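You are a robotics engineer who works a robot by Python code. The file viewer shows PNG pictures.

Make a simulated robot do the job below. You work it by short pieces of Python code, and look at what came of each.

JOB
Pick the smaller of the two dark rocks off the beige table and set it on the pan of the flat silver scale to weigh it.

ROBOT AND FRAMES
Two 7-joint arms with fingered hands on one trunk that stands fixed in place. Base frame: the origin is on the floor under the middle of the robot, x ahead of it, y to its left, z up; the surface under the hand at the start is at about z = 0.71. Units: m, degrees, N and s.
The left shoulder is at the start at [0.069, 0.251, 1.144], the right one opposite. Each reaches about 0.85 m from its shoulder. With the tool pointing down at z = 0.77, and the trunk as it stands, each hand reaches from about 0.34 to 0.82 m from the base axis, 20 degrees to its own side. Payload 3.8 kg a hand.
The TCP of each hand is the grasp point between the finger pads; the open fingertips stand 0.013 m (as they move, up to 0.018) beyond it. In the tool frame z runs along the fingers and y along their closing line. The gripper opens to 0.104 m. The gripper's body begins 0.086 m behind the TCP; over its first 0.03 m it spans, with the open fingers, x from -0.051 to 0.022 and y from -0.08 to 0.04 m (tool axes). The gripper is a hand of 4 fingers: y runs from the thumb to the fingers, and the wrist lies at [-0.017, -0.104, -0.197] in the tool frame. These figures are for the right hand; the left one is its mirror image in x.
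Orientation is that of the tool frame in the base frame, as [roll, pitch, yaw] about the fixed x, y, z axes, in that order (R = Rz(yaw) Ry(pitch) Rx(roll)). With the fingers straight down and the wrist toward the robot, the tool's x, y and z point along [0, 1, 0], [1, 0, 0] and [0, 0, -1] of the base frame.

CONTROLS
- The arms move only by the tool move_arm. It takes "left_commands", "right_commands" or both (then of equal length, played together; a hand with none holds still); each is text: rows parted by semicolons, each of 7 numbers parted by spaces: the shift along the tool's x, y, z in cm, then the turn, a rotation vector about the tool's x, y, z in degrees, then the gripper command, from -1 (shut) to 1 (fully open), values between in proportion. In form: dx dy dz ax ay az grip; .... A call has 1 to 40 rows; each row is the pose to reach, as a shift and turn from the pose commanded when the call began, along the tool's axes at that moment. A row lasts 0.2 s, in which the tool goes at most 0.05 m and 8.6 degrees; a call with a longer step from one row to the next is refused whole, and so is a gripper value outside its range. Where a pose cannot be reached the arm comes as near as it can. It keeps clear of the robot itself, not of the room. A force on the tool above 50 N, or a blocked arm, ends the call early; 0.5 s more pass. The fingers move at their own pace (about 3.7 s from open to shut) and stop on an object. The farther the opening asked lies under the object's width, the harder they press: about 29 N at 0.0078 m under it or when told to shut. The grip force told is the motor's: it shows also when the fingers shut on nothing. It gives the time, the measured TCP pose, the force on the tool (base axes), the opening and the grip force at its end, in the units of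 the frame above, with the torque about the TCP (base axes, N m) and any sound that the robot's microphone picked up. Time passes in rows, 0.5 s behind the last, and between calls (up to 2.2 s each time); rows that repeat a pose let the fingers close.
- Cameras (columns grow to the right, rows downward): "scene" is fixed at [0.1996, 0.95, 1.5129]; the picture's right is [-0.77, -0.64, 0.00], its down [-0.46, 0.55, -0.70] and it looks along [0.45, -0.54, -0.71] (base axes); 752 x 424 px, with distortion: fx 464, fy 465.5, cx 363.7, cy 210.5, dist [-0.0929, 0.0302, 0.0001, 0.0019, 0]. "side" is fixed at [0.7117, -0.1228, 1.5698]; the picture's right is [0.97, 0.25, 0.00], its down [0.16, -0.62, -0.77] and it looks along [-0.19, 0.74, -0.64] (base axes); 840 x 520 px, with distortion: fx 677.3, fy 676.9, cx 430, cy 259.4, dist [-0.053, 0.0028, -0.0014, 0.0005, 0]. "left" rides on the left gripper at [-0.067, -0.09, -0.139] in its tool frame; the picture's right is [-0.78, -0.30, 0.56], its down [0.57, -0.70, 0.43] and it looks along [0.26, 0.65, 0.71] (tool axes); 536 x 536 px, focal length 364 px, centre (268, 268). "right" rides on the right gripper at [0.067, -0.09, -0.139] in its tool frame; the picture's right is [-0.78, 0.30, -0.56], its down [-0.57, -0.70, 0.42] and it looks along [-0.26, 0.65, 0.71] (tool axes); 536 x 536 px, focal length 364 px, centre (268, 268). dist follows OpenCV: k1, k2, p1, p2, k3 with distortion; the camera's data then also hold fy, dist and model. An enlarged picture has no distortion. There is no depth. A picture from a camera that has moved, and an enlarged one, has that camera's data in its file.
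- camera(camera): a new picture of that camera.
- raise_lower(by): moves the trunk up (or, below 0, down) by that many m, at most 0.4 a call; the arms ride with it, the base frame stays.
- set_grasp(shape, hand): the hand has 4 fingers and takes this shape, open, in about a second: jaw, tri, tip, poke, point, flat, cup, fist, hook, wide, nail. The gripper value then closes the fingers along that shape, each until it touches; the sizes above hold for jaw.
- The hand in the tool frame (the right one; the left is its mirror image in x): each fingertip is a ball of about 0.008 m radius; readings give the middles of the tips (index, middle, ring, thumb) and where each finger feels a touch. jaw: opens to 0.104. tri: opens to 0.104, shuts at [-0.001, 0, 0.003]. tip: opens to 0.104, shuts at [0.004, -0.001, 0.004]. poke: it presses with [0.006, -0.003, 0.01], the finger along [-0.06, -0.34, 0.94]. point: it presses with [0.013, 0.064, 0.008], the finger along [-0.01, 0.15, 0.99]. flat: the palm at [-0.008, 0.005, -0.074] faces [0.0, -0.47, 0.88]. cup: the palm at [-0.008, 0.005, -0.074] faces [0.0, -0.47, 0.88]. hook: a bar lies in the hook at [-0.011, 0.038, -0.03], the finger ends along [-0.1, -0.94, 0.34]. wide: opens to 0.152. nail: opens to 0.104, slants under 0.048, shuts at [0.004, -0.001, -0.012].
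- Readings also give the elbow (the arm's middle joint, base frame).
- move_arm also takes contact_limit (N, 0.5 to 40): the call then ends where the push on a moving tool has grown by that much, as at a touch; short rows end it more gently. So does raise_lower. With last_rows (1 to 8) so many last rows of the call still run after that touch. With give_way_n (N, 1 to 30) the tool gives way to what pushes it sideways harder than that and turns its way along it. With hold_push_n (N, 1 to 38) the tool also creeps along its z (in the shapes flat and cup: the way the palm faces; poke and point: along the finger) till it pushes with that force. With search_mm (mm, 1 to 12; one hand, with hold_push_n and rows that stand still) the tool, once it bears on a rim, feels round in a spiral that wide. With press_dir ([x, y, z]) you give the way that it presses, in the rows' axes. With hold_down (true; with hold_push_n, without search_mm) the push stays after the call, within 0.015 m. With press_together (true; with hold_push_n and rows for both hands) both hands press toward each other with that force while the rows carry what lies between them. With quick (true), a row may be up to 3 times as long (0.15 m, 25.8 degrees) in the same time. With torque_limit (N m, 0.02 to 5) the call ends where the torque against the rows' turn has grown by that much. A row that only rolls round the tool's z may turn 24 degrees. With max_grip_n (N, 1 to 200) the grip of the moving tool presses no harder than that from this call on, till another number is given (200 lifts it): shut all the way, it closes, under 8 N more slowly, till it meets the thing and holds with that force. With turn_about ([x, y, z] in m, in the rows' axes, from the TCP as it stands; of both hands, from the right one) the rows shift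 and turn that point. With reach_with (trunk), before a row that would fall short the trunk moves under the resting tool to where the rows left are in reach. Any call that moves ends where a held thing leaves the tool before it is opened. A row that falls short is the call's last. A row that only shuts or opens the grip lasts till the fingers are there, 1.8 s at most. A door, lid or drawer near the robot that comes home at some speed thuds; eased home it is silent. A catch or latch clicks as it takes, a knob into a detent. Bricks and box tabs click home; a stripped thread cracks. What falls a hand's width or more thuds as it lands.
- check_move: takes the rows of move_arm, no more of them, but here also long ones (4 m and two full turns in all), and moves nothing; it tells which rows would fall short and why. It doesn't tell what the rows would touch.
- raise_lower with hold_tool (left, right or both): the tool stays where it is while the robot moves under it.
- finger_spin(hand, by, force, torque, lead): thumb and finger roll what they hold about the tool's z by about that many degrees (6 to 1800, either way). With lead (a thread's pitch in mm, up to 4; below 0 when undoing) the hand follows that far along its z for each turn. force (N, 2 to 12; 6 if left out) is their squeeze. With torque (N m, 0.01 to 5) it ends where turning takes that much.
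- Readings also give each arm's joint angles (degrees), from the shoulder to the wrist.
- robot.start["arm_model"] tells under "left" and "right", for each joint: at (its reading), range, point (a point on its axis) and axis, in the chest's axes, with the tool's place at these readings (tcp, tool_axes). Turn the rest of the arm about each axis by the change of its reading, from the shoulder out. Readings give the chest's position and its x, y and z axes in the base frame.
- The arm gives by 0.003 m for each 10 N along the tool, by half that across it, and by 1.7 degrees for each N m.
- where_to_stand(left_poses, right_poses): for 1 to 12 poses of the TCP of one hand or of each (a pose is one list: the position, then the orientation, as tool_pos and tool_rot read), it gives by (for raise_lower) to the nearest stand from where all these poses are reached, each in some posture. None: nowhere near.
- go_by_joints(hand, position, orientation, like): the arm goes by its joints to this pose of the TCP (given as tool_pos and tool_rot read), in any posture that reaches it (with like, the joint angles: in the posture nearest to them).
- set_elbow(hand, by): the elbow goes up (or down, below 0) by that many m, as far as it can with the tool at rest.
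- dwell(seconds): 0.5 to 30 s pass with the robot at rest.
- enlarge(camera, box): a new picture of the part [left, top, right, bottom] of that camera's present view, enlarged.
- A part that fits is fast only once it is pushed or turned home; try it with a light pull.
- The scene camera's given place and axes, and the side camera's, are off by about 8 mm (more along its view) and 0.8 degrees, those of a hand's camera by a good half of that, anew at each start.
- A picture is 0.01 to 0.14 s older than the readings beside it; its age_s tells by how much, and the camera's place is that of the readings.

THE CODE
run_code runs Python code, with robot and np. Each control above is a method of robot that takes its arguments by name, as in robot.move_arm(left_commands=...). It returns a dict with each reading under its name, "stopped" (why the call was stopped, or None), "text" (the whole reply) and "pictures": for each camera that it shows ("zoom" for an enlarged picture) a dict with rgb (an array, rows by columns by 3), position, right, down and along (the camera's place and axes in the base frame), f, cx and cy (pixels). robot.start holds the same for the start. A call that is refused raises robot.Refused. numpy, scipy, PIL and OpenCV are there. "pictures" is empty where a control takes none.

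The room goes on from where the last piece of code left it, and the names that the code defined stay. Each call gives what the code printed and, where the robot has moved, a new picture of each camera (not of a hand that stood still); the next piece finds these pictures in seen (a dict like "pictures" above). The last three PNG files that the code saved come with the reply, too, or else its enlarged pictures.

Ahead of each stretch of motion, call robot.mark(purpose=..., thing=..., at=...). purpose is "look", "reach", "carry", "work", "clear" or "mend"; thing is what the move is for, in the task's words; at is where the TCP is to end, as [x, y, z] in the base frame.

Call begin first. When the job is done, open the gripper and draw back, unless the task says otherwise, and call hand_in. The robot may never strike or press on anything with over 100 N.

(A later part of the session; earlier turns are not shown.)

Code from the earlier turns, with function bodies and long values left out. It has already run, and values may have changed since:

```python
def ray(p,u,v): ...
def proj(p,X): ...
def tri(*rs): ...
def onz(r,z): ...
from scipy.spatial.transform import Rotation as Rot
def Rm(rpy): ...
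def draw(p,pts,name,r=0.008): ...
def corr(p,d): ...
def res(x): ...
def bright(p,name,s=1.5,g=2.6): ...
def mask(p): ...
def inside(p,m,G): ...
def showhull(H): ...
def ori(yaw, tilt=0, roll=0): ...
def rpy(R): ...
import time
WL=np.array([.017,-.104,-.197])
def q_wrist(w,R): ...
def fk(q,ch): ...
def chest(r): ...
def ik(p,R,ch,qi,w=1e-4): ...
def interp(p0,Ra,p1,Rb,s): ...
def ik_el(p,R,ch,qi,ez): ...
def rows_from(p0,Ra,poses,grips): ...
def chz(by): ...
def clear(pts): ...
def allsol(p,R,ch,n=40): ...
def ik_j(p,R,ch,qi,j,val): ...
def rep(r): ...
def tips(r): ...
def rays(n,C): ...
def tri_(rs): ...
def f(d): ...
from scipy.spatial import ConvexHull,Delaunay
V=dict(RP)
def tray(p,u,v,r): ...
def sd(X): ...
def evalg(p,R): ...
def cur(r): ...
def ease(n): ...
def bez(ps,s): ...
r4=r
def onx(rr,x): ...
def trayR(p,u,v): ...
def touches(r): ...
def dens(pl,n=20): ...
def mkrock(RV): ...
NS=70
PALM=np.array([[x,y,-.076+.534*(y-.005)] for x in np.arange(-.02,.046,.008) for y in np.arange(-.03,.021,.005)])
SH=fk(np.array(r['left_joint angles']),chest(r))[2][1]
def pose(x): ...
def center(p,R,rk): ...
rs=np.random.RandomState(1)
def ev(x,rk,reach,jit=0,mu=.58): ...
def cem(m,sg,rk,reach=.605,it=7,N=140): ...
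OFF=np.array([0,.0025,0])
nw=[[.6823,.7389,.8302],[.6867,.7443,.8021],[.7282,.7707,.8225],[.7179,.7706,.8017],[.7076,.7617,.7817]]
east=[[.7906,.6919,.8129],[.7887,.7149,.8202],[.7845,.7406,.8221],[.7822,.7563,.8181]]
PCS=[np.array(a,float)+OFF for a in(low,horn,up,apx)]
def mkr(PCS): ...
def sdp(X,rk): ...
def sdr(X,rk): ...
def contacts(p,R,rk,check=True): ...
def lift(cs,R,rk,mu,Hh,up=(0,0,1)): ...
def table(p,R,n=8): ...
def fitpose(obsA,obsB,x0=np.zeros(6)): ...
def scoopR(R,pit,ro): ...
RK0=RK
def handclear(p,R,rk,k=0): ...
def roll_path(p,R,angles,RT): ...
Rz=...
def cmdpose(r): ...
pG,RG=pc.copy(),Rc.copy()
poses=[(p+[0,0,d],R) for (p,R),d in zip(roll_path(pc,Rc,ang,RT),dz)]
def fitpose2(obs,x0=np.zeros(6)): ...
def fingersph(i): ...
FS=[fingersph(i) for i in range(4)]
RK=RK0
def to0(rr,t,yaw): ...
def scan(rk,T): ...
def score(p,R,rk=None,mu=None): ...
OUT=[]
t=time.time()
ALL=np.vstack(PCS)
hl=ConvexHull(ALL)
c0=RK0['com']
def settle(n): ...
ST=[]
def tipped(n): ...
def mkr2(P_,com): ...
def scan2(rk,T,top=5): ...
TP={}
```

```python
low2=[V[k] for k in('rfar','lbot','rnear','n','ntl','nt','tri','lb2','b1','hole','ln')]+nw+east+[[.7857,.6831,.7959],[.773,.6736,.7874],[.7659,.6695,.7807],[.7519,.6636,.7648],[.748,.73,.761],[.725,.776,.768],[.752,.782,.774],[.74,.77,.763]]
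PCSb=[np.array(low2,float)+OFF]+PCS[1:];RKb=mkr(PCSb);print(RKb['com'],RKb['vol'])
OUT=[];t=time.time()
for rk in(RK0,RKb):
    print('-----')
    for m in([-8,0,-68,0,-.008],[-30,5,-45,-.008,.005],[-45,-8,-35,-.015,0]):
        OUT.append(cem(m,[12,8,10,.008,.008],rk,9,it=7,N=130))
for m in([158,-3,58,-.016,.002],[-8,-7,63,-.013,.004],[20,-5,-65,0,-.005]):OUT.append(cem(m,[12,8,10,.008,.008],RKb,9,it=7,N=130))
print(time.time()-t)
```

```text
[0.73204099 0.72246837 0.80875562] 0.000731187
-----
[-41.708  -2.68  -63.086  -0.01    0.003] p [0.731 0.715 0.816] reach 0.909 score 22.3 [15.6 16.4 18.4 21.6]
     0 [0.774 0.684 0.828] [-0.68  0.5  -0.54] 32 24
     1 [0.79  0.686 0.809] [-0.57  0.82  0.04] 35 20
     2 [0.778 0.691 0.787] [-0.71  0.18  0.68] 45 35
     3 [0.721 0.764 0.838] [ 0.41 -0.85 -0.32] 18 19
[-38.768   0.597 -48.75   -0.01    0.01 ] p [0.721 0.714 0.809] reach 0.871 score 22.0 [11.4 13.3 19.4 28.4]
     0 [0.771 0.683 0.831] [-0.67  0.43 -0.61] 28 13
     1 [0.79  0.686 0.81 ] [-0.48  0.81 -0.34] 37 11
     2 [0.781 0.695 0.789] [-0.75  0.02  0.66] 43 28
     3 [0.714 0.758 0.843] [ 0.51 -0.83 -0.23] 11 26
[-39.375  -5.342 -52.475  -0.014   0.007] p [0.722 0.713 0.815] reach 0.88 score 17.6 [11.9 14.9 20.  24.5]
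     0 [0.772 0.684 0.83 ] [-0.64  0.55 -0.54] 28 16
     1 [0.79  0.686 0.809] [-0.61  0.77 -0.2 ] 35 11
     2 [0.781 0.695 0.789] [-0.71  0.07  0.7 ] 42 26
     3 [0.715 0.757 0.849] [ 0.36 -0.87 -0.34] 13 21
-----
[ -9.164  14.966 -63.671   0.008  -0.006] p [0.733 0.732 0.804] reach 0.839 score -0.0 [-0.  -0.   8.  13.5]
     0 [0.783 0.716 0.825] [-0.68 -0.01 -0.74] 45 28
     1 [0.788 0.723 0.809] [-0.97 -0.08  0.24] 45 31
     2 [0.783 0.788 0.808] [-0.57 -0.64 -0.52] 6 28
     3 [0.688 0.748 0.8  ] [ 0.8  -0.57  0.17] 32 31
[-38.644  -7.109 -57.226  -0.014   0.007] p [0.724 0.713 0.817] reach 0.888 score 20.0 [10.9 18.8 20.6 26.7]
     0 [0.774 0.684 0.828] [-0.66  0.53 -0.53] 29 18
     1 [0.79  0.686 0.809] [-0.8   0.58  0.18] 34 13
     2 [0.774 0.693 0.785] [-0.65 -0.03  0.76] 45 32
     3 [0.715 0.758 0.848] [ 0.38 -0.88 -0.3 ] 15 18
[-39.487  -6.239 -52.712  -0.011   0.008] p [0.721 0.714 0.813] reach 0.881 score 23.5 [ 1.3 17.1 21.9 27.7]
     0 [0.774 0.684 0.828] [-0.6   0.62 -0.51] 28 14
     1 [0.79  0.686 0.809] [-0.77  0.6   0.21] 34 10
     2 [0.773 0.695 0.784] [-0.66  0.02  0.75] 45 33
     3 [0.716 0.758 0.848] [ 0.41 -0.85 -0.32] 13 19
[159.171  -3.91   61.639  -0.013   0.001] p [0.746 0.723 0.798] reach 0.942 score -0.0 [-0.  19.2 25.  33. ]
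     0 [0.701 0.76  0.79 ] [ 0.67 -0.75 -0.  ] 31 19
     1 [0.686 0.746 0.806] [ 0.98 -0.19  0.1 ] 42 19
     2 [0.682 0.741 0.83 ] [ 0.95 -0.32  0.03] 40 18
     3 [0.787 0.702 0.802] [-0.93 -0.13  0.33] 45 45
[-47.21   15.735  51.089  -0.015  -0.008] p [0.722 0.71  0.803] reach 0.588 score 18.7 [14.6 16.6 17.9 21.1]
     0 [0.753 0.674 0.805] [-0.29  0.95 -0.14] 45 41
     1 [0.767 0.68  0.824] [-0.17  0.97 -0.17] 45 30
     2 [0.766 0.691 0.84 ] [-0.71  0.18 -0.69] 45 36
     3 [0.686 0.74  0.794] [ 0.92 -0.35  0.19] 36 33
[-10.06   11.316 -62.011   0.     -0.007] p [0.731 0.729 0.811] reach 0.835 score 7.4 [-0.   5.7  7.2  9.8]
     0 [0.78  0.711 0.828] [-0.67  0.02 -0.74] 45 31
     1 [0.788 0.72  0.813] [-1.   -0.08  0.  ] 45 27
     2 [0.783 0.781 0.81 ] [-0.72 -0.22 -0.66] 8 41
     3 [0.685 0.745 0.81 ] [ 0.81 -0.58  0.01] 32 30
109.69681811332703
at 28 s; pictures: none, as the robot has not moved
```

```python
from scipy import ndimage as ndi
class Rock:
    def __init__(s,P_,com=None):
        s.P=P_;al=np.vstack(P_);s.o=al.min(0)-.03;s.h=.0012;n=((al.max(0)+.03-s.o)/s.h).astype(int)
        ax=[s.o[i]+s.h*np.arange(n[i],dtype=np.float32) for i in range(3)];ins=np.zeros(n,bool)
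        for a in P_:
            m=np.ones(n,bool)
            for e in ConvexHull(a).equations:m&=(e[0]*ax[0][:,None,None]+e[1]*ax[1][None,:,None]+e[3])<(-e[2]*ax[2][None,None,:])
            ins|=m
        s.com=s.o+s.h*np.array(ndi.center_of_mass(ins)) if com is None else com
        d=(ndi.distance_transform_edt(~ins)-ndi.distance_transform_edt(ins))*s.h-.0002
        s.d=ndi.gaussian_filter(d,1.0).astype(np.float32);s.g=[x.astype(np.float32) for x in np.gradient(ndi.gaussian_filter(d,1.3))]
    def sd(s,X):
        X=np.asarray(X);return ndi.map_coordinates(s.d,((X.reshape(-1,3)-s.o)/s.h).T,order=1,mode='nearest').reshape(X.shape[:-1])
    def nrm(s,X):
        g=np.array([ndi.map_coordinates(x,((X-s.o)/s.h)[:,None],order=1,mode='nearest')[0] for x in s.g]);return g/np.linalg.norm(g)
KA=Rock(PCS);KB=Rock(PCSb);print(KA.com,KB.com)
FA=np.array([f[0] for f in FS]);FR=np.array([f[1] for f in FS])
def okpose(p,R,z0=.76):
    return (p+R@WL)[2]>z0+.052 and (p+R@[-.067,-.09,-.139])[2]>z0+.036 and (p+R@[.051,.0,-.09])[2]>z0+.005 and (p[2]+FA[:,[0,35]]@R[2]-FR[:,None]).min()>z0+.006
def cont(p,R,K,check=True,fing=(0,1,2,3)):
    dc=(K.sd(p+FA[:,::6,::3]@R.T)-FR[:,None,::3]).min(2)
    if check and (dc[:,0].min()<.001 or K.sd(p+PALM@R.T).min()<0):return None
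    cs=[]
    for i in range(4):
        if dc[i].min()>0:continue
        k1=np.argmax(dc[i]<0)*6;k0=max(0,k1-7);W=p+FA[i,k0:k1+1]@R.T;d=K.sd(W)-FR[i];k=np.argmax(d.min(1)<0);j=np.argmin(d[k])
        if i not in fing and k0+k>28:continue
        n=-K.nrm(W[k,j])
        if j not in(0,11,30,45):
            t=W[k,j+1]-W[k,j-1];t/=np.linalg.norm(t);n=n-t*(n@t);n/=np.linalg.norm(n)
        cs.append((i,W[k,j]+n*FR[i,j],n,j,k0+k))
    return cs
def cen(p,R,K):
    cs=cont(p,R,K,False)
    if not cs or cs[-1][0]!=3 or len(cs)<2:return None
    return p+R[:,1]*(FA[3,cs[-1][4],-1,1]+np.mean(sorted([FA[c[0],c[4],-1,1] for c in cs[:-1]])[-2:]))/2*.9
def posex(x,K):
    R=ori(*x[:3]);p=K.com+R[:,0]*x[3]+R[:,2]*x[4]
    if not okpose(p,R,.757) or K.sd(p+PALM@R.T).min()<-.005:return None,R
    return cen(p,R,K),R
def ev2(x,Ks,n=0,fing=(0,1,2,3),mu=.55):
    p,R=posex(x,Ks[0])
    if p is None or not okpose(p,R):return -1
    cs=cont(p,R,Ks[0],True,fing)
    if not cs:return -1
    v=[min(40,lift(cs,R,{'com':Ks[0].com},mu,29))]
    if n and v[0]<8:return v[0]*.3
    for i in range(n):
        K=Ks[(i+1)%len(Ks)];R2=Rot.from_rotvec(rs.normal(0,.03,3)).as_matrix()@R
        v.append(min(40,lift(cont(p+rs.normal(0,.002,3)+[0,0,.002]-R[:,2]*.002,R2,K,False,fing),R2,{'com':K.com},mu,29)))
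    return .5*np.mean(v)+.5*np.min(v)
def cem2(m,sg,Ks,fing=(0,1,2,3),it=6,N=100,con=None):
    m=np.array(m,float);Cv=np.diag(np.array(sg,float)**2);floor=np.diag(np.array([1.5,1.5,1.5,.001,.001])**2)
    for k in range(it):
        X=rs.multivariate_normal(m,Cv+floor,N);s=np.array([ev2(x,Ks,3,fing) if(con is None or con(x)) else -1 for x in X]);e=X[np.argsort(-s)[:N//7]];m=e.mean(0);Cv=np.cov(e.T)
    s=[ev2(x,Ks,10,fing) for x in [m,*e[:5]]];m=[m,*e[:5]][int(np.argmax(s))];p,R=posex(m,Ks[0])
    if p is None:print('none');return m
    print(m.round(3),'p',p.round(3),'robust',round(max(s),1),'nominal',[round(lift(cont(p,R,K,False,fing),R,{'com':K.com},.55,29),1) for K in Ks])
    for c in cont(p,R,Ks[0],False,fing):print('    ',c[0],c[1].round(3),c[2].round(2),int(c[3]),int(c[4]))
    return m
RES=[];t=time.time()
while time.time()-t<150:
    x=[rs.uniform(-180,180),rs.uniform(-35,35),rs.uniform(-88,70),rs.uniform(-.03,.025),rs.uniform(-.02,.025)]
    s=ev2(x,[KA,KB])
    if s>15:RES.append([ev2(x,[KA,KB],5),s,*x])
RES=np.array(RES);RES=RES[np.argsort(-RES[:,0])];print(len(RES));print(RES[:45].round(3))
```

```text
[0.73285172 0.7227302  0.8078976 ] [0.73200851 0.72243643 0.80869396]
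684
[[  36.135   40.     157.611   -9.073   64.309   -0.018    0.002]
 [  31.213   33.146  150.037   -7.292   53.178   -0.015    0.012]
 [  29.218   35.29   159.346   -0.621   61.972   -0.004    0.001]
 [  27.417   25.613  -47.601   -9.302  -68.941   -0.008    0.006]
 [  26.625   29.63   -37.193   -9.217  -61.751   -0.014    0.004]
 [  25.795   31.787  150.099    2.803   50.532   -0.008    0.007]
 [  25.676   29.528  -36.584   -9.842  -60.528   -0.017    0.007]
 [  25.273   27.408  -37.333   -5.246  -58.651   -0.019   -0.   ]
 [  24.879   24.765  159.182   -2.828   59.163   -0.004    0.   ]
 [  24.817   30.756  149.789   11.481   53.71    -0.       0.005]
 [  24.748   26.98   147.355    1.24    44.952   -0.011    0.006]
 [  24.565   27.99    73.478  -22.421   53.998   -0.011   -0.016]
 [  24.375   23.075  -43.458  -11.617  -60.364   -0.02    -0.   ]
 [  24.248   26.329  -38.245  -13.164  -56.984   -0.007    0.001]
 [  23.696   25.544  156.925   16.668   53.485    0.002    0.003]
 [  23.395   24.804 -102.61   -14.257   48.957   -0.016   -0.004]
 [  23.316   27.158  -32.227   -1.967  -42.926   -0.018    0.015]
 [  23.006   26.379  159.724    2.051   65.095    0.006    0.007]
 [  22.69    24.862  -36.586  -12.555  -60.199   -0.025   -0.005]
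 [  22.444   24.147  152.644    5.017   38.292   -0.017    0.001]
 [  22.424   29.344   60.048  -24.707   62.25     0.004   -0.014]
 [  22.344   21.15   -46.64   -12.115  -66.175   -0.023   -0.001]
 [  22.298   28.723  158.134    0.521   55.57    -0.021    0.011]
 [  21.871   23.13   -43.19   -10.685  -49.08    -0.002    0.001]
 [  21.827   34.524  -32.566   -3.98   -47.087   -0.022    0.014]
 [  21.76    22.454  -32.053    8.255  -48.489   -0.013    0.014]
 [  21.727   24.562  -35.389   -2.047  -58.442   -0.01     0.004]
 [  21.493   22.023  -57.939  -21.425  -57.912   -0.019   -0.003]
 [  21.447   21.392  -46.924  -10.191  -68.46    -0.011    0.009]
 [  21.377   19.969  -42.836    9.764  -55.67    -0.       0.013]
 [  21.34    23.083  158.911   11.313   47.408   -0.009    0.002]
 [  21.139   21.302  -50.677   -1.933  -75.084   -0.001    0.   ]
 [  21.031   23.561  -96.138  -25.092   60.213    0.004   -0.005]
 [  20.968   24.188  -47.744  -14.927  -74.007   -0.016   -0.006]
 [  20.919   19.586   59.559  -22.736   38.2     -0.015   -0.009]
 [  20.807   21.101  -45.367  -19.193  -70.971   -0.023   -0.009]
 [  20.717   21.925  -48.184  -13.725  -56.328   -0.01    -0.004]
 [  20.628   23.694  -40.658   -5.923  -59.074   -0.003    0.002]
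 [  20.529   24.442  160.122   -2.77    55.973   -0.023    0.002]
 [  20.521   21.887  136.952   23.712   54.04    -0.003   -0.007]
 [  20.493   20.364  -47.67   -10.783  -60.85    -0.017    0.009]
 [  20.443   22.568  -51.83   -10.591  -71.919   -0.015   -0.006]
 [  20.253   20.467  -48.503  -14.415  -71.963   -0.024   -0.014]
 [  20.233   18.411  -45.037    5.511  -55.275    0.003    0.009]
 [  20.194   18.772  -40.419    7.952  -32.157   -0.006    0.014]]
at 28 s; pictures: none, as the robot has not moved
```

```python
t=time.time()
mD=cem2([-48,15,55,-.013,-.006],[9,8,8,.008,.007],[KA,KB],it=7,N=120)
mD2=cem2([-60,5,62,-.013,-.006],[9,8,8,.008,.007],[KA,KB],it=7,N=120)
mD3=cem2([-25,-3,55,-.018,.004],[9,8,8,.008,.007],[KA,KB],it=7,N=120)
m1=cem2([155,-5,60,-.014,.004],[6,6,6,.006,.005],[KA,KB])
m3=cem2([-41,-9,-62,-.013,.005],[6,6,6,.006,.005],[KA,KB])
print(time.time()-t)
def table2(m,K):
    p,R=posex(m,K);h=R[:,2].copy();h[2]=0;h/=np.linalg.norm(h);lf=np.cross([0,0,1],h);sg=np.sign(lf@R[:,1])
    css=[cont(p+rs.normal(0,.0015,3),R,K,False) for _ in range(7)]
    for pit in(0,15,30):
        print('  pitch',pit,[round(np.median([lift(c,R,{'com':K.com},.55,29,scoopR(R,pit,sg*ro).T@[0,0,1]) for c in css]),1).item() for ro in(-30,-15,0,15,30)])
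for m in(mD,mD2,mD3,m1,m3):print(m.round(3));table2(m,KA)
```

```text
[-47.428  21.751  53.884  -0.008  -0.014] p [0.721 0.712 0.81 ] robust 20.6 nominal [24.4, 24.7]
     0 [0.753 0.676 0.818] [-0.22  0.96 -0.18] 45 39
     1 [0.763 0.682 0.838] [-0.36  0.9  -0.25] 45 26
     2 [0.756 0.7   0.848] [-0.69 -0.   -0.72] 45 47
     3 [0.687 0.742 0.795] [ 0.83 -0.46  0.31] 37 34
[-45.62   20.3    53.95   -0.009  -0.013] p [0.722 0.711 0.808] robust 21.7 nominal [24.0, 24.3]
     0 [0.755 0.676 0.815] [-0.24  0.96 -0.17] 45 39
     1 [0.765 0.683 0.835] [-0.36  0.91 -0.22] 45 27
     2 [0.757 0.7   0.846] [-0.69 -0.   -0.73] 45 47
     3 [0.687 0.741 0.794] [ 0.85 -0.43  0.29] 38 34
[-24.49   -8.93   53.871  -0.02   -0.001] p [0.731 0.71  0.792] robust 20.3 nominal [22.9, 23.4]
     0 [0.768 0.674 0.783] [-0.65  0.74  0.18] 29 26
     1 [0.785 0.685 0.797] [-0.85  0.21  0.48] 36 29
     2 [0.79  0.695 0.813] [-1.   -0.07 -0.05] 38 32
     3 [0.685 0.707 0.815] [0.96 0.17 0.22] 23 27
[160.091  -5.89   62.307  -0.018   0.003] p [0.748 0.723 0.791] robust 33.5 nominal [45.9, 44.7]
     0 [0.7   0.758 0.78 ] [ 0.69 -0.71  0.08] 34 17
     1 [0.687 0.742 0.796] [ 0.93 -0.31  0.19] 45 19
     2 [0.684 0.743 0.822] [ 0.97 -0.21  0.13] 39 18
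     3 [0.785 0.706 0.798] [-0.85  0.01  0.53] 44 51
[-37.92  -10.842 -56.857  -0.009   0.009] p [0.722 0.715 0.811] robust 28.4 nominal [30.3, 32.3]
     0 [0.78  0.686 0.82 ] [-0.67  0.56 -0.49] 28 10
     1 [0.784 0.685 0.796] [-0.69  0.59  0.42] 41 13
     2 [0.769 0.699 0.777] [-0.71  0.09  0.7 ] 45 35
     3 [0.716 0.759 0.846] [ 0.36 -0.88 -0.32] 14 17
51.31994891166687
[-47.428  21.751  53.884  -0.008  -0.014]
  pitch 0 [21.4, 22.7, 24.6, 24.9, 23.5]
  pitch 15 [22.5, 23.8, 25.7, 26.5, 26.7]
  pitch 30 [24.9, 25.7, 27.7, 30.3, 31.1]
[-45.62   20.3    53.95   -0.009  -0.013]
  pitch 0 [20.3, 21.4, 23.4, 24.3, 24.0]
  pitch 15 [21.3, 22.5, 24.9, 26.2, 27.1]
  pitch 30 [23.7, 24.9, 27.2, 30.0, 31.1]
[-24.49   -8.93   53.871  -0.02   -0.001]
  pitch 0 [22.0, 22.5, 23.0, 23.8, 22.7]
  pitch 15 [23.3, 23.8, 26.1, 30.2, 32.1]
  pitch 30 [25.9, 26.8, 29.9, 36.6, 43.5]
[160.091  -5.89   62.307  -0.018   0.003]
  pitch 0 [34.5, 39.5, 44.1, 49.3, 47.4]
  pitch 15 [35.6, 40.9, 46.1, 56.6, 57.7]
  pitch 30 [35.6, 40.6, 45.2, 55.1, 65.0]
[-37.92  -10.842 -56.857  -0.009   0.009]
  pitch 0 [25.4, 29.3, 30.9, 30.1, 31.3]
  pitch 15 [26.3, 31.5, 36.2, 37.8, 39.8]
  pitch 30 [27.3, 32.7, 41.2, 43.7, 45.5]
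at 28 s; pictures: none, as the robot has not moved
```

```python
IDX=[0,2,4,6,8,10,11,13, 15,17,19,21,23,25,27,29, 30,32,34,37,39,41,43,45]
FAs=FA[:,:,IDX];FRs=FR[:,IDX]+.0008;UY=np.abs(FA[:,:,-1,1]);PAL=PALM[::3]
def cross(a,b):return np.stack([a[...,1]*b[...,2]-a[...,2]*b[...,1],a[...,2]*b[...,0]-a[...,0]*b[...,2],a[...,0]*b[...,1]-a[...,1]*b[...,0]],-1)
def sim(K,traj,T,Wt,mu,H=29.,mut=.6,k0=6,Wramp=None,log=(),dt=.002):
    # traj(t)-> hand p (N,3), R (N,3,3); rock starts in the model's pose
    p,R=traj(0);N=len(p);Wt=np.broadcast_to(Wt,N).astype(float);mu=np.broadcast_to(mu,N);H=np.broadcast_to(H,N)
    al=np.vstack(K.P);vs=al[ConvexHull(al).vertices];vs=vs[vs[:,2]<.82].copy();vs[:,2]=np.where(vs[:,2]<.7625,.76,vs[:,2]);vs-=K.com
    x=np.tile(K.com,(N,1));Q=np.tile(np.eye(3),(N,1,1));v=np.zeros((N,3));w=np.zeros((N,3));m=3.;I=.008
    F0=H[:,None]*np.array([1/3,1/3,1/3,1]);kf=F0/.0039;u=np.tile(UY[:,k0],(N,1));tg=u.copy();du=np.zeros((N,4));sgn=np.array([1,1,1,-1.])
    st=np.zeros((N,13,3));stt=np.zeros((N,len(vs),2));off=np.zeros((N,3));doff=off*0;uc=None;out={};ar=np.arange(N)[:,None];own=np.repeat(np.arange(4),3)
    for it in range(int(T/dt)+1):
        t=it*dt;pn,Rn=traj(t);vh=(pn-p)/dt+doff;dR=(Rn-R)/dt;p,R=pn,Rn;ph=p+off
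        L=np.empty((N,4,24,3));dL=np.empty((N,4,24,3))
        for i in range(4):
            kk=np.interp(-u[:,i],-UY[i],np.arange(NS));k=np.minimum(kk.astype(int),NS-2);d_=FAs[i,k+1]-FAs[i,k];L[:,i]=FAs[i,k]+d_*(kk-k)[:,None,None];dL[:,i]=d_/(UY[i,k+1]-UY[i,k])[:,None,None]
        L=L.reshape(N,96,3);dL=dL.reshape(N,96,3);M=R.transpose(0,2,1)@Q;b=((ph-x)[:,None]@Q)+K.com
        if it%8==0:
            j=np.argmin((K.sd(L@M+b)-FRs.ravel()).reshape(N,12,8),2)+np.arange(12)*8;jp=np.argmin(K.sd(PAL@M+b),1)
        Lc=np.concatenate([L[ar,j],PAL[jp][:,None]],1);rad=np.c_[FRs.ravel()[j],np.zeros(N)];dLc=dL[ar,j]@R.transpose(0,2,1)
        Xl=((Lc@M+b).reshape(-1,3)-K.o).T/K.h;pen=rad-ndi.map_coordinates(K.d,Xl,order=1,mode='nearest').reshape(N,13)
        g=np.stack([ndi.map_coordinates(a,Xl,order=1,mode='nearest') for a in K.g],-1).reshape(N,13,3);n=-(g/(np.linalg.norm(g,axis=2,keepdims=True)+1e-12))@Q.transpose(0,2,1)
        c=ph[:,None]+Lc@R.transpose(0,2,1)+n*rad[...,None];rc=c-x[:,None]
        vf=vh[:,None]+Lc@dR.transpose(0,2,1);vf[:,:12]+=dLc*du[:,own,None];vr=vf-v[:,None]-cross(w[:,None],rc)
        fn=np.maximum(pen,0)*15000;st+=vr*dt;st-=n*(st*n).sum(2,keepdims=True);s_=np.linalg.norm(st,axis=2)*6000+1e-9;st*=np.minimum(1,mu[:,None]*fn/s_)[...,None]
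        f=n*fn[...,None]+st*6000;Fh=f.sum(1);Tq=cross(rc,f).sum(1)
        rv=vs@Q.transpose(0,2,1);ft=np.maximum(.76-(x[:,None,2]+rv[...,2]),0)*20000;vv=v[:,None]+cross(w[:,None],rv);stt-=vv[...,:2]*dt;stt*=np.minimum(1,mut*ft/(np.linalg.norm(stt,axis=2)*10000+1e-9))[...,None]
        f2=np.concatenate([stt*10000,ft[...,None]],2);Wn=Wt+(Wramp(t) if Wramp else 0)
        F=Fh+f2.sum(1)-25*v;F[:,2]-=Wn;v+=F/m*dt;w+=(Tq+cross(rv,f2).sum(1)-.07*w)/I*dt;x+=v*dt;Q=Rot.from_rotvec(w*dt).as_matrix()@Q
        gq=-(f[:,:12]*dLc).sum(2).reshape(N,4,3).sum(2)
        tg=np.maximum(tg-.014*dt,u-.0039);Fm=kf*(u-tg)
        if t>2.2:
            mid=(u[:,:3].mean(1)-u[:,3])/2
            if uc is None:uc=mid.copy()
            Fm=Fm*(1+sgn*np.clip((mid-uc)/.008,-.3,.3)[:,None])
        du=(gq-Fm)/70;u=np.clip(u+du*dt,UY[:,-1],UY[:,0]);doff=(-Fh/2200-off)/.08;off=off+doff*dt
        if it%25==0:out[round(t,2)]=dict(x=x.copy(),Q=Q.copy(),F=-Fh,Mo=-cross(c-ph[:,None],f).sum(1),u=u.copy(),rel=((x-ph)[:,None]@R)[:,0],tab=ft.sum(1),W=Wn,fn=fn)
    return out
def keytraj(ts,ps,Rs):
    ps=np.array(ps);Rs=np.array(Rs)
    def f(t):
        a=np.interp(t,ts,np.arange(len(ts)));k=min(int(a),len(ts)-2);a-=k;return ps[k]*(1-a)+ps[k+1]*a,Rs[k]*(1-a)+Rs[k+1]*a
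    return f
grid=np.array([(Hh,mu,Wt) for Hh,mus in((29,(.4,.45,.5,.55,.6,.65,.7)),(20,(.6,.7,.8)),(14.5,(.7,.8,.9,1.))) for mu in mus for Wt in(15,18,22)]);N=len(grid)
p,R=to0(r4,[0,0,0],0);tl=lambda a:np.tile(a,(N,)+(1,)*np.ndim(a))
t=time.time();o=sim(KA,keytraj([0,2.2,3.3,4],[tl(p),tl(p),tl(p+[0,0,.0265]),tl(p+[0,0,.0265])],[tl(R)]*4),3.8,grid[:,2],grid[:,1],grid[:,0]);print(time.time()-t)
e=o[3.8];print('seen: F[-1.9,0.1,-11.2] M[-.2,-.01,-.06] dx[5.5,-.6,.6] yaw -2.4 u[51.6,55,52.4,49.1]')
Rz=Rot.from_euler('z',-1.57,degrees=True).as_matrix();cv=lambda p,R:(Rz@(p-RK0['com']-[.0113,-.0014,0])+RK0['com'],Rz@R)
kp=[cv(pG,RG)]*2+[cv(*a) for a in poses];o2=sim(KA,keytraj([0,2.2]+list(2.4+.2*np.arange(10)),[tl(a[0]) for a in kp],[tl(a[1]) for a in kp]),5,grid[:,2],grid[:,1],grid[:,0]);e2=o2[5.0]
print('scoop seen: dx[5.7,10.6,0] yaw 9.2')
for i in range(N):print(grid[i],e['F'][i].round(1),e['Mo'][i].round(2),((e['x'][i]-KA.com)*1e3).round(1),np.degrees(Rot.from_matrix(e['Q'][i]).as_rotvec()).round(1),(e['u'][i]*1e3).round(0),'|',((e2['x'][i]-KA.com)*1e3).round(0),np.degrees(Rot.from_matrix(e2['Q'][i]).as_rotvec()).round(0),e2['F'][i,2].round(1))
```

```text
1.6138367652893066
Traceback (most recent call last):
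  File "code50", line 47, in <module>
    e=o[3.8];print('seen: F[-1.9,0.1,-11.2] M[-.2,-.01,-.06] dx[5.5,-.6,.6] yaw -2.4 u[51.6,55,52.4,49.1]')
      ~^^^^^
KeyError: 3.8
at 28 s; pictures: none, as the robot has not moved
```

```python
e=o[3.75];print('seen: F[-1.9,0.1,-11.2] M[-.2,-.01,-.06] dx[5.5,-.6,.6] yaw -2.4 u[51.6,55,52.4,49.1]')
Rz=Rot.from_euler('z',-1.57,degrees=True).as_matrix();cv=lambda p,R:(Rz@(p-RK0['com']-[.0113,-.0014,0])+RK0['com'],Rz@R)
kp=[cv(pG,RG)]*2+[cv(*a) for a in poses];o2=sim(KA,keytraj([0,2.2]+list(2.4+.2*np.arange(10)),[tl(a[0]) for a in kp],[tl(a[1]) for a in kp]),5.01,grid[:,2],grid[:,1],grid[:,0]);e2=o2[5.0]
print('scoop seen: dx[5.7,10.6,0] yaw 9.2')
for i in range(N):print(grid[i],e['F'][i].round(1),e['Mo'][i].round(2),((e['x'][i]-KA.com)*1e3).round(1),np.degrees(Rot.from_matrix(e['Q'][i]).as_rotvec()).round(1),(e['u'][i]*1e3).round(0),'|',((e2['x'][i]-KA.com)*1e3).round(0),np.degrees(Rot.from_matrix(e2['Q'][i]).as_rotvec()).round(0),e2['F'][i,2].round(1))
```

```text
seen: F[-1.9,0.1,-11.2] M[-.2,-.01,-.06] dx[5.5,-.6,.6] yaw -2.4 u[51.6,55,52.4,49.1]
scoop seen: dx[5.7,10.6,0] yaw 9.2
[29.   0.4 15. ] [-2.4  1.4 -7.5] [0.08 0.08 0.07] [7.3 3.9 3.4] [-4.   7.7 -3.2] [55. 57. 54. 45.] | [ 9.  7. -0.] [-1. -0. 16.] 6.9
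[29.   0.4 18. ] [-6.8 -6.7  6.3] [-0.26  0.   -0.09] [8.5 0.5 2.3] [0.  8.7 0.3] [50. 53. 52. 42.] | [ 9.  6. -0.] [-1. -0. 15.] 6.3
[29.   0.4 22. ] [-8.1 -5.8  7.8] [-0.25  0.01 -0.12] [ 8.2 -0.4  1.9] [0.7 8.4 1. ] [49. 52. 51. 41.] | [ 9.  6. -0.] [-1.  0. 11.] 3.7
[29.    0.45 15.  ] [ -1.    1.5 -11.2] [0.04 0.06 0.05] [7.1 3.2 3.4] [-4.4  7.3 -3.2] [55. 57. 54. 46.] | [-22.  12.  24.] [-15. -32.   7.] -15.0
[29.    0.45 18.  ] [ -2.1   2.1 -11.6] [0.09 0.08 0.09] [6.2 3.7 3.1] [-3.6  6.9 -2.9] [55. 58. 55. 46.] | [12. -0. -0.] [-0.  0.  9.] 5.6
[29.    0.45 22.  ] [ -3.4   1.6 -11.7] [0.08 0.09 0.09] [5.4 3.4 2.5] [-2.8  6.1 -2.8] [55. 58. 55. 46.] | [ 9.  6. -0.] [-1. -0. 15.] 5.6
[29.   0.5 15. ] [ -0.3   1.1 -12.2] [-0.13 -0.03 -0.09] [6.5 1.8 3.8] [-5.2  7.9 -3.2] [55. 57. 54. 47.] | [-23.  12.  24.] [-14. -33.   7.] -15.1
[29.   0.5 18. ] [ -0.8   1.5 -14.2] [0.02 0.05 0.05] [6.2 2.8 3.3] [-4.2  6.8 -2.8] [56. 58. 55. 47.] | [-23.  12.  22.] [-14. -32.   7.] -18.0
[29.   0.5 22. ] [ -2.2   1.7 -14.2] [0.05 0.06 0.08] [5.5 3.4 2.6] [-3.1  6.  -2.6] [56. 58. 55. 46.] | [-18.  12.  16.] [-17. -23.   4.] -18.3
[29.    0.55 15.  ] [ -0.  -0. -15.] [-0.1   0.04 -0.  ] [ 3.9  1.4 11. ] [-2.8  4.5 -1.8] [59. 61. 56. 49.] | [-23.  12.  24.] [-14. -33.   8.] -15.0
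[29.    0.55 18.  ] [  0.1   0.3 -15.3] [-0.07 -0.    0.01] [5.3 1.5 3.7] [-4.8  7.8 -2.6] [56. 58. 55. 47.] | [-23.  12.  23.] [-14. -33.   8.] -18.1
[29.    0.55 22.  ] [ -1.2   1.9 -16.7] [0.04 0.05 0.07] [5.4 2.9 2.8] [-3.5  6.1 -2.5] [56. 58. 55. 47.] | [-23.  12.  21.] [-14. -33.   8.] -22.0
[29.   0.6 15. ] [ -0.  -0. -15.] [-0.11  0.03 -0.  ] [ 2.9  1.7 12.8] [-2.4  4.1 -1.4] [60. 62. 57. 50.] | [-24.  13.  25.] [-13. -35.   9.] -15.0
[29.   0.6 18. ] [ -0.  -0. -18.] [-0.12  0.04 -0.  ] [3.5 1.2 9.3] [-2.9  5.  -1.7] [59. 60. 56. 49.] | [-23.  12.  23.] [-14. -33.   8.] -18.1
[29.   0.6 22. ] [ -0.    1.  -17.3] [-0.02 -0.04  0.02] [5.1 1.7 3.3] [-4.4  6.9 -2.4] [56. 58. 55. 48.] | [-23.  12.  21.] [-14. -33.   8.] -21.9
[29.    0.65 15.  ] [ -0.  -0. -15.] [-0.11  0.   -0.  ] [ 1.3  2.  16.8] [0.1 1.3 0.2] [62. 64. 59. 52.] | [-24.  13.  25.] [-13. -35.   8.] -15.0
[29.    0.65 18.  ] [ -0.  -0. -18.] [-0.13  0.02 -0.  ] [ 2.6  1.5 11.2] [-2.6  4.6 -1.4] [60. 62. 57. 50.] | [-23.  12.  23.] [-14. -33.   8.] -18.0
[29.    0.65 22.  ] [  0.5  -0.3 -19.9] [-0.14 -0.02 -0.01] [3.4 0.6 4. ] [-5.8  8.6 -2.3] [58. 59. 56. 49.] | [-24.  13.  21.] [-13. -34.   8.] -22.0
[29.   0.7 15. ] [ -0.  -0. -15.] [-0.11 -0.   -0.  ] [ 1.2  1.8 17.2] [0.2 1.  0.2] [62. 64. 59. 52.] | [-24.  12.  25.] [-13. -35.   8.] -15.1
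[29.   0.7 18. ] [ -0.  -0. -18.] [-0.13  0.   -0.  ] [ 1.4  1.9 15.1] [-0.   1.7  0.1] [62. 64. 59. 52.] | [-24.  13.  23.] [-13. -35.   8.] -18.0
[29.   0.7 22. ] [ -0.  -0. -22.] [-0.12  0.04 -0.  ] [ 2.9 -0.   6.2] [-3.8  7.1 -2.1] [57. 59. 56. 50.] | [-24.  13.  21.] [-13. -34.   8.] -22.0
[20.   0.6 15. ] [ -0.    1.  -12.4] [-0.    0.    0.02] [5.6 1.7 3.6] [-4.7  7.4 -2.8] [55. 57. 55. 48.] | [-23.  15.  22.] [-12. -33.  10.] -14.9
[20.   0.6 18. ] [ -1.6   0.9 -11.7] [0.02 0.03 0.05] [5.3 2.3 2.6] [-2.5  6.  -2.2] [55. 58. 55. 47.] | [-22.  15.  18.] [-13. -30.   9.] -18.1
[20.   0.6 22. ] [ -3.1   1.1 -12.1] [0.06 0.06 0.08] [4.3 2.2 1.9] [-1.7  4.9 -1.9] [54. 57. 55. 48.] | [-19.  15.  14.] [-13. -24.   7.] -16.1
[20.   0.7 15. ] [ -0.  -0. -15.] [-0.09  0.02  0.  ] [ 2.6  0.6 12. ] [-2.9  5.  -1.6] [59. 61. 57. 51.] | [-26.  14.  23.] [-13. -35.   8.] -15.0
[20.   0.7 18. ] [  0.3   0.7 -15.7] [-0.03 -0.02  0.01] [4.2 0.6 3.9] [-5.1  8.2 -2.6] [56. 58. 55. 49.] | [-23.  15.  20.] [-12. -32.  10.] -18.2
[20.   0.7 22. ] [ -1.5   1.3 -15.2] [0.04 0.02 0.06] [4.6 1.9 2.4] [-2.3  5.4 -2.1] [55. 58. 55. 48.] | [-23.  15.  16.] [-12. -30.   9.] -22.0
[20.   0.8 15. ] [ -0.  -0. -15.] [-0.1 -0.  -0. ] [ 1.1  1.2 17.2] [-0.   1.4  0.1] [62. 64. 59. 54.] | [-28.  14.  24.] [-14. -37.   7.] -15.0
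[20.   0.8 18. ] [ -0.  -0. -18.] [-0.12 -0.   -0.  ] [ 1.2  1.1 15.5] [-0.2  1.6 -0. ] [62. 63. 58. 54.] | [-27.  14.  22.] [-13. -36.   7.] -18.0
[20.   0.8 22. ] [  0.6   0.2 -20.2] [-0.08 -0.04 -0.  ] [ 3.3 -0.2  3.9] [-4.8  8.1 -2.3] [56. 58. 55. 50.] | [-23.  15.  17.] [-11. -31.   9.] -21.8
[14.5  0.7 15. ] [ -0.8   1.  -10.8] [0.03 0.02 0.04] [5.1 1.3 2.9] [-2.7  6.2 -2.4] [54. 57. 55. 49.] | [-23.  15.  21.] [-12. -31.  10.] -15.0
[14.5  0.7 18. ] [ -2.5   1.1 -10.7] [0.07 0.06 0.07] [4.2 1.4 1.9] [-1.   4.8 -1.7] [54. 57. 55. 49.] | [ 5.  3. -0.] [-0.  0.  6.] 2.4
[14.5  0.7 22. ] [ -3.8   0.5 -11.2] [0.07 0.06 0.07] [2.9 0.9 1. ] [-0.3  3.2 -1.4] [53. 57. 55. 49.] | [ 5.  1. -0.] [-0.  0.  5.] 2.2
[14.5  0.8 15. ] [  0.4   0.7 -13.4] [-0.01 -0.03  0.01] [3.7 0.  4.3] [-5.7  9.1 -2.8] [55. 57. 55. 50.] | [-24.  15.  20.] [-11. -32.   9.] -15.0
[14.5  0.8 18. ] [ -1.1   1.2 -12.9] [0.04 0.01 0.05] [4.5 1.3 2.5] [-2.3  5.7 -2.1] [54. 57. 55. 49.] | [-21.  15.  14.] [-11. -25.   7.] -17.0
[14.5  0.8 22. ] [ -2.8   0.4 -12.9] [0.05 0.05 0.05] [3.4 0.8 1.3] [-0.4  3.8 -1.4] [54. 57. 55. 49.] | [-20.  14.  13.] [-11. -25.   6.] -17.6
[14.5  0.9 15. ] [ -0.  -0. -15.] [-0.09 -0.   -0.  ] [ 1.2  0.5 16.2] [-0.6  2.5 -0.3] [61. 63. 58. 54.] | [-27.  14.  23.] [-13. -36.   7.] -15.0
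[14.5  0.9 18. ] [ -0.1   0.8 -14.7] [-0.01 -0.03  0.02] [3.  0.3 3.9] [-4.6  8.5 -2.2] [55. 58. 56. 50.] | [-23.  15.  17.] [-10. -30.   9.] -18.0
[14.5  0.9 22. ] [ -2.1   1.  -14.2] [0.05 0.02 0.06] [3.8 1.2 1.8] [-1.3  4.6 -1.7] [54. 57. 55. 49.] | [-23.  15.  13.] [-10. -27.   8.] -20.8
[14.5  1.  15. ] [ -0.  -0. -15.] [-0.09 -0.01 -0.  ] [ 0.9  0.7 17.7] [0.1 1.  0.1] [62. 63. 58. 55.] | [-28.  14.  24.] [-14. -37.   7.] -15.0
[14.5  1.  18. ] [ -0.  -0. -18.] [-0.11 -0.   -0.  ] [ 1.3  0.4 14.2] [-0.8  3.1 -0.5] [61. 63. 58. 54.] | [-27.  14.  22.] [-13. -35.   7.] -18.0
[14.5  1.  22. ] [  0.    1.1 -18.2] [-0.   -0.04  0.03] [3.4 0.7 3.2] [-3.6  6.7 -2.1] [56. 58. 56. 50.] | [-23.  16.  13.] [ -8. -28.   9.] -20.7
at 28 s; pictures: none, as the robot has not moved
```

```python
def simlift(K,PR,par,nz=.0015,T=4.2):
    # PR: list of (p,R); par: rows (H,mu,W)
    ps=np.array([p for p,R in PR for _ in par])+rs.normal(0,nz,(len(PR)*len(par),3));Rs=np.array([R for p,R in PR for _ in par]);g=np.array(list(par)*len(PR))
    o=sim(K,keytraj([0,2.2,3.5,9],[ps,ps,ps+[0,0,.04],ps+[0,0,.04]],[Rs]*4),T+.01,g[:,2],g[:,1],g[:,0],k0=10);e=o[T]
    slip=np.linalg.norm(e['rel']-o[0]['rel'],axis=1);rot=np.degrees(np.linalg.norm(Rot.from_matrix(e['Q']).as_rotvec(),axis=1))
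    ok=(e['tab']<.1)&(np.abs(e['F'][:,2]+g[:,2])<1)
    sh=(len(PR),len(par));return ok.reshape(sh),slip.reshape(sh),rot.reshape(sh)
par=[(Hh,mu,Wt) for Hh,mu in((29,.45),(14.5,.7)) for Wt in(18,21,24,28) for _ in range(3)]
cands={'D':mD,'D2':mD2,'D3':mD3,'G1':m1,'G3':m3,'G4':[73.5,-22.4,54,-.011,-.016],'G5':[-102.6,-14.3,49,-.016,-.004]}
for K in(KA,KB):
    ok,sl,ro=simlift(K,[posex(m,K) for m in cands.values()],par)
    for i,n in enumerate(cands):print(n,ok[i].reshape(8,3).sum(1),(sl[i].reshape(8,3).mean(1)*1e3).round(0),ro[i].reshape(8,3).mean(1).round(0))
```

```text
D [0 0 0 0 0 0 0 0] [43. 42. 43. 43. 41. 40. 40. 40.] [18. 18. 14. 15. 15. 16. 15. 15.]
D2 [1 0 0 0 0 0 0 0] [30. 42. 42. 43. 40. 41. 41. 41.] [11. 18. 17. 18. 20. 16. 16. 16.]
D3 [0 0 0 0 0 0 0 0] [33. 32. 32. 33. 18. 20. 18. 19.] [31. 30. 31. 29. 28. 26. 25. 23.]
G1 [3 3 3 3 3 3 3 3] [6. 5. 6. 5. 3. 4. 4. 3.] [1. 1. 2. 2. 2. 2. 3. 3.]
G3 [3 2 3 0 3 3 3 2] [ 8. 20. 12. 38.  9.  8.  9. 17.] [ 3. 12.  7. 20.  3.  3.  6. 11.]
G4 [0 0 0 0 0 0 0 0] [40. 40. 40. 42. 29. 35. 36. 36.] [32. 30. 27. 21. 25. 28. 27. 26.]
G5 [0 0 0 0 0 0 0 0] [56. 47. 46. 44. 40. 41. 39. 38.] [44. 33. 31. 24. 25. 23. 19. 15.]
D [0 0 0 0 0 0 0 0] [43. 45. 54. 59. 45. 53. 50. 56.] [16. 23. 39. 46. 26. 38. 34. 42.]
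D2 [0 0 0 0 0 0 0 0] [43. 44. 46. 53. 45. 45. 48. 50.] [19. 21. 27. 37. 26. 25. 31. 33.]
D3 [0 0 0 0 0 0 0 0] [32. 36. 38. 33. 18. 19. 18. 18.] [30. 32. 31. 29. 29. 27. 26. 23.]
G1 [3 3 3 3 3 3 3 3] [5. 4. 3. 4. 3. 4. 2. 4.] [1. 2. 2. 2. 1. 2. 2. 2.]
G3 [3 3 3 3 3 3 3 3] [ 9. 10. 11. 12.  6.  8.  7. 15.] [ 4.  5.  7.  9.  3.  3.  4. 11.]
G4 [0 0 0 0 0 0 0 0] [42. 41. 41. 41. 34. 36. 36. 37.] [30. 27. 23. 25. 28. 28. 27. 24.]
G5 [0 0 0 0 0 0 0 0] [61. 60. 60. 61. 60. 60. 61. 61.] [51. 52. 51. 51. 49. 49. 49. 50.]
at 28 s; pictures: none, as the robot has not moved
```

```python
def valid(x,K):
    p,R=posex(x,K)
    if p is None or not okpose(p,R):return None
    cs=cont(p,R,K)
    if not cs or len(cs)<4 or np.mean([c[2][2] for c in cs[:3]])+cs[3][2][2]<-.45:return None
    return p,R
t=time.time();XS=[];PR=[]
while len(XS)<4000 and time.time()-t<70:
    x=[rs.uniform(-180,180),rs.uniform(-35,35),rs.uniform(-88,70),rs.uniform(-.03,.025),rs.uniform(-.015,.025)];v=valid(x,KA)
    if v:XS.append(x);PR.append(v)
print(len(XS),time.time()-t);XS=np.array(XS);good=[]
for a in range(0,len(XS),500):
    ok,sl,ro=simlift(KA,PR[a:a+500],[(29,.45,20)],nz=0);good+=list(a+np.where(ok[:,0]&(sl[:,0]<.02))[0])
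print(len(good),time.time()-t)
par2=[(29,.45,22),(29,.45,27),(14.5,.7,21),(14.5,.7,26)]
sc=sum(simlift(K,[PR[i] for i in good],par2)[0].sum(1) for K in(KA,KB))
for i in sorted(range(len(good)),key=lambda i:XS[good[i],0]):
    if sc[i]>=3:print(sc[i],XS[good[i]].round(3))
```

```text
4000 26.663291692733765
71 272.3986756801605
4 [-55.169   3.972 -52.099  -0.001   0.01 ]
3 [-52.618  -5.437 -21.289   0.004   0.011]
4 [-50.327 -13.9   -47.748  -0.011  -0.002]
3 [-49.871  -4.471 -56.144  -0.004   0.002]
6 [-48.444  -5.966 -24.472  -0.009   0.002]
6 [-48.331  -5.86  -37.562  -0.015   0.015]
4 [-47.691   0.061 -21.989  -0.003   0.01 ]
8 [-47.549   5.522 -36.492  -0.004   0.014]
4 [-42.364   5.095 -36.4    -0.015   0.016]
5 [-40.004 -17.027 -58.3    -0.016   0.006]
5 [-39.348  -0.878 -30.774  -0.008   0.013]
3 [-36.845   7.439 -31.654  -0.017   0.013]
8 [-33.258  12.86  -38.944  -0.014   0.021]
6 [-11.308  13.408 -41.836   0.007   0.008]
4 [-0.469 -4.02  54.555 -0.011  0.009]
4 [ -0.15  -10.323  51.955  -0.021  -0.006]
5 [ 2.378 -9.675 48.595 -0.017 -0.001]
3 [ 4.409  8.602 24.655 -0.021  0.012]
3 [117.966  16.768  49.2    -0.012  -0.006]
4 [122.333  18.563  52.936  -0.004  -0.004]
7 [148.47   -7.806  54.616  -0.016   0.005]
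5 [150.633  -1.341  55.033  -0.009   0.005]
3 [150.756  -3.689  35.754  -0.018  -0.   ]
7 [153.161   2.487  47.533  -0.006   0.01 ]
6 [154.275  -2.889  41.371  -0.014   0.003]
4 [156.918 -10.795  41.823  -0.013   0.008]
5 [157.091  -3.527  59.376  -0.006   0.007]
7 [157.352  -3.289  52.783  -0.007   0.007]
4 [158.666  -6.472  45.453  -0.009   0.009]
4 [159.116  -6.925  53.064  -0.01    0.004]
7 [159.551  12.387  47.541  -0.003   0.   ]
4 [160.371  -1.711  44.14   -0.009   0.007]
7 [160.427  13.009  56.59    0.001   0.01 ]
5 [163.066  15.49   55.656   0.002  -0.001]
8 [164.933  -0.982  56.766  -0.013   0.007]
8 [165.429  -1.345  62.983  -0.016   0.005]
3 [165.756 -10.106  61.805  -0.015  -0.007]
8 [166.75   -1.384  53.503  -0.017   0.011]
6 [168.43    0.292  44.05   -0.015   0.003]
4 [169.645   2.553  36.315  -0.014  -0.003]
5 [171.507  -1.105  59.053  -0.009   0.003]
5 [174.696  32.158  19.416  -0.016  -0.004]
at 28 s; pictures: none, as the robot has not moved
```

```python
def simcem(m,sg,it=4,N=70,par=((29,.45,23),(14.5,.7,23))):
    m=np.array(m,float);Cv=np.diag(np.array(sg,float)**2);floor=np.diag(np.array([1.5,1.5,1.5,.001,.001])**2)
    for k in range(it):
        X=[];PR=[];n=0
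        while len(X)<N and n<N*60:
            n+=1;x=rs.multivariate_normal(m,Cv+floor);v=valid(x,KA)
            if v:X.append(x);PR.append(v)
        X=np.array(X);s=0;oks=0
        for K in(KA,KB):
            ok,sl,ro=simlift(K,PR,list(par));s=s+(ok-sl*15-ro/60).mean(1)/2;oks+=ok.mean()/2
        e=X[np.argsort(-s)[:N//5]];m=e.mean(0);Cv=np.cov(e.T);print(k,'valid',round(N/n,2),'ok',round(oks,2),m.round(3),np.sort(s)[-5:].round(2))
    return m
t=time.time()
mS=simcem([2,-8,48,-.017,.002],[8,7,10,.006,.007],it=5)
p,R=posex(mS,KA);print(p,handclear(p,R,RK0),okpose(p,R))
for c in cont(p,R,KA,False):print('    ',c[0],c[1].round(3),c[2].round(2),int(c[3]),int(c[4]))
for K in(KA,KB):
    ok,sl,ro=simlift(K,[(p,R)],par);print(ok[0].reshape(8,3).sum(1),(sl[0].reshape(8,3).mean(1)*1e3).round(0),ro[0].reshape(8,3).mean(1).round(0))
print(time.time()-t)
```

```text
0 valid 0.45 ok 0.13 [  1.135 -10.928  46.892  -0.015   0.   ] [0.13 0.19 0.34 0.39 0.44]
1 valid 0.93 ok 0.41 [  2.255 -12.419  51.447  -0.013   0.002] [0.53 0.61 0.66 0.7  0.74]
2 valid 0.75 ok 0.69 [  3.592 -12.642  53.923  -0.013   0.003] [0.77 0.77 0.79 0.79 0.79]
3 valid 0.77 ok 0.79 [  3.372 -10.591  55.742  -0.013   0.003] [0.8  0.8  0.82 0.83 0.84]
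4 valid 0.74 ok 0.81 [  3.916 -10.827  56.379  -0.012   0.003] [0.81 0.81 0.82 0.83 0.84]
[0.72943569 0.71834226 0.79635776] [0.0058 0.0125 0.0142 0.004  0.0078] True
     0 [0.785 0.685 0.798] [-0.8   0.49  0.35] 16 11
     1 [0.79  0.701 0.812] [-0.99 -0.07  0.12] 17 33
     2 [0.786 0.741 0.813] [-1.   -0.01  0.  ] 45 30
     3 [0.695 0.686 0.823] [0.8 0.6 0.1] 18 23
[3 3 3 3 3 3 3 3] [7. 7. 6. 8. 5. 6. 6. 7.] [3. 3. 4. 4. 4. 5. 7. 7.]
[3 3 3 3 3 3 3 2] [ 8.  6.  7.  8.  6.  8.  9. 12.] [ 3.  4.  5.  6.  6.  7.  9. 13.]
67.60347771644592
at 28 s; pictures: none, as the robot has not moved
```

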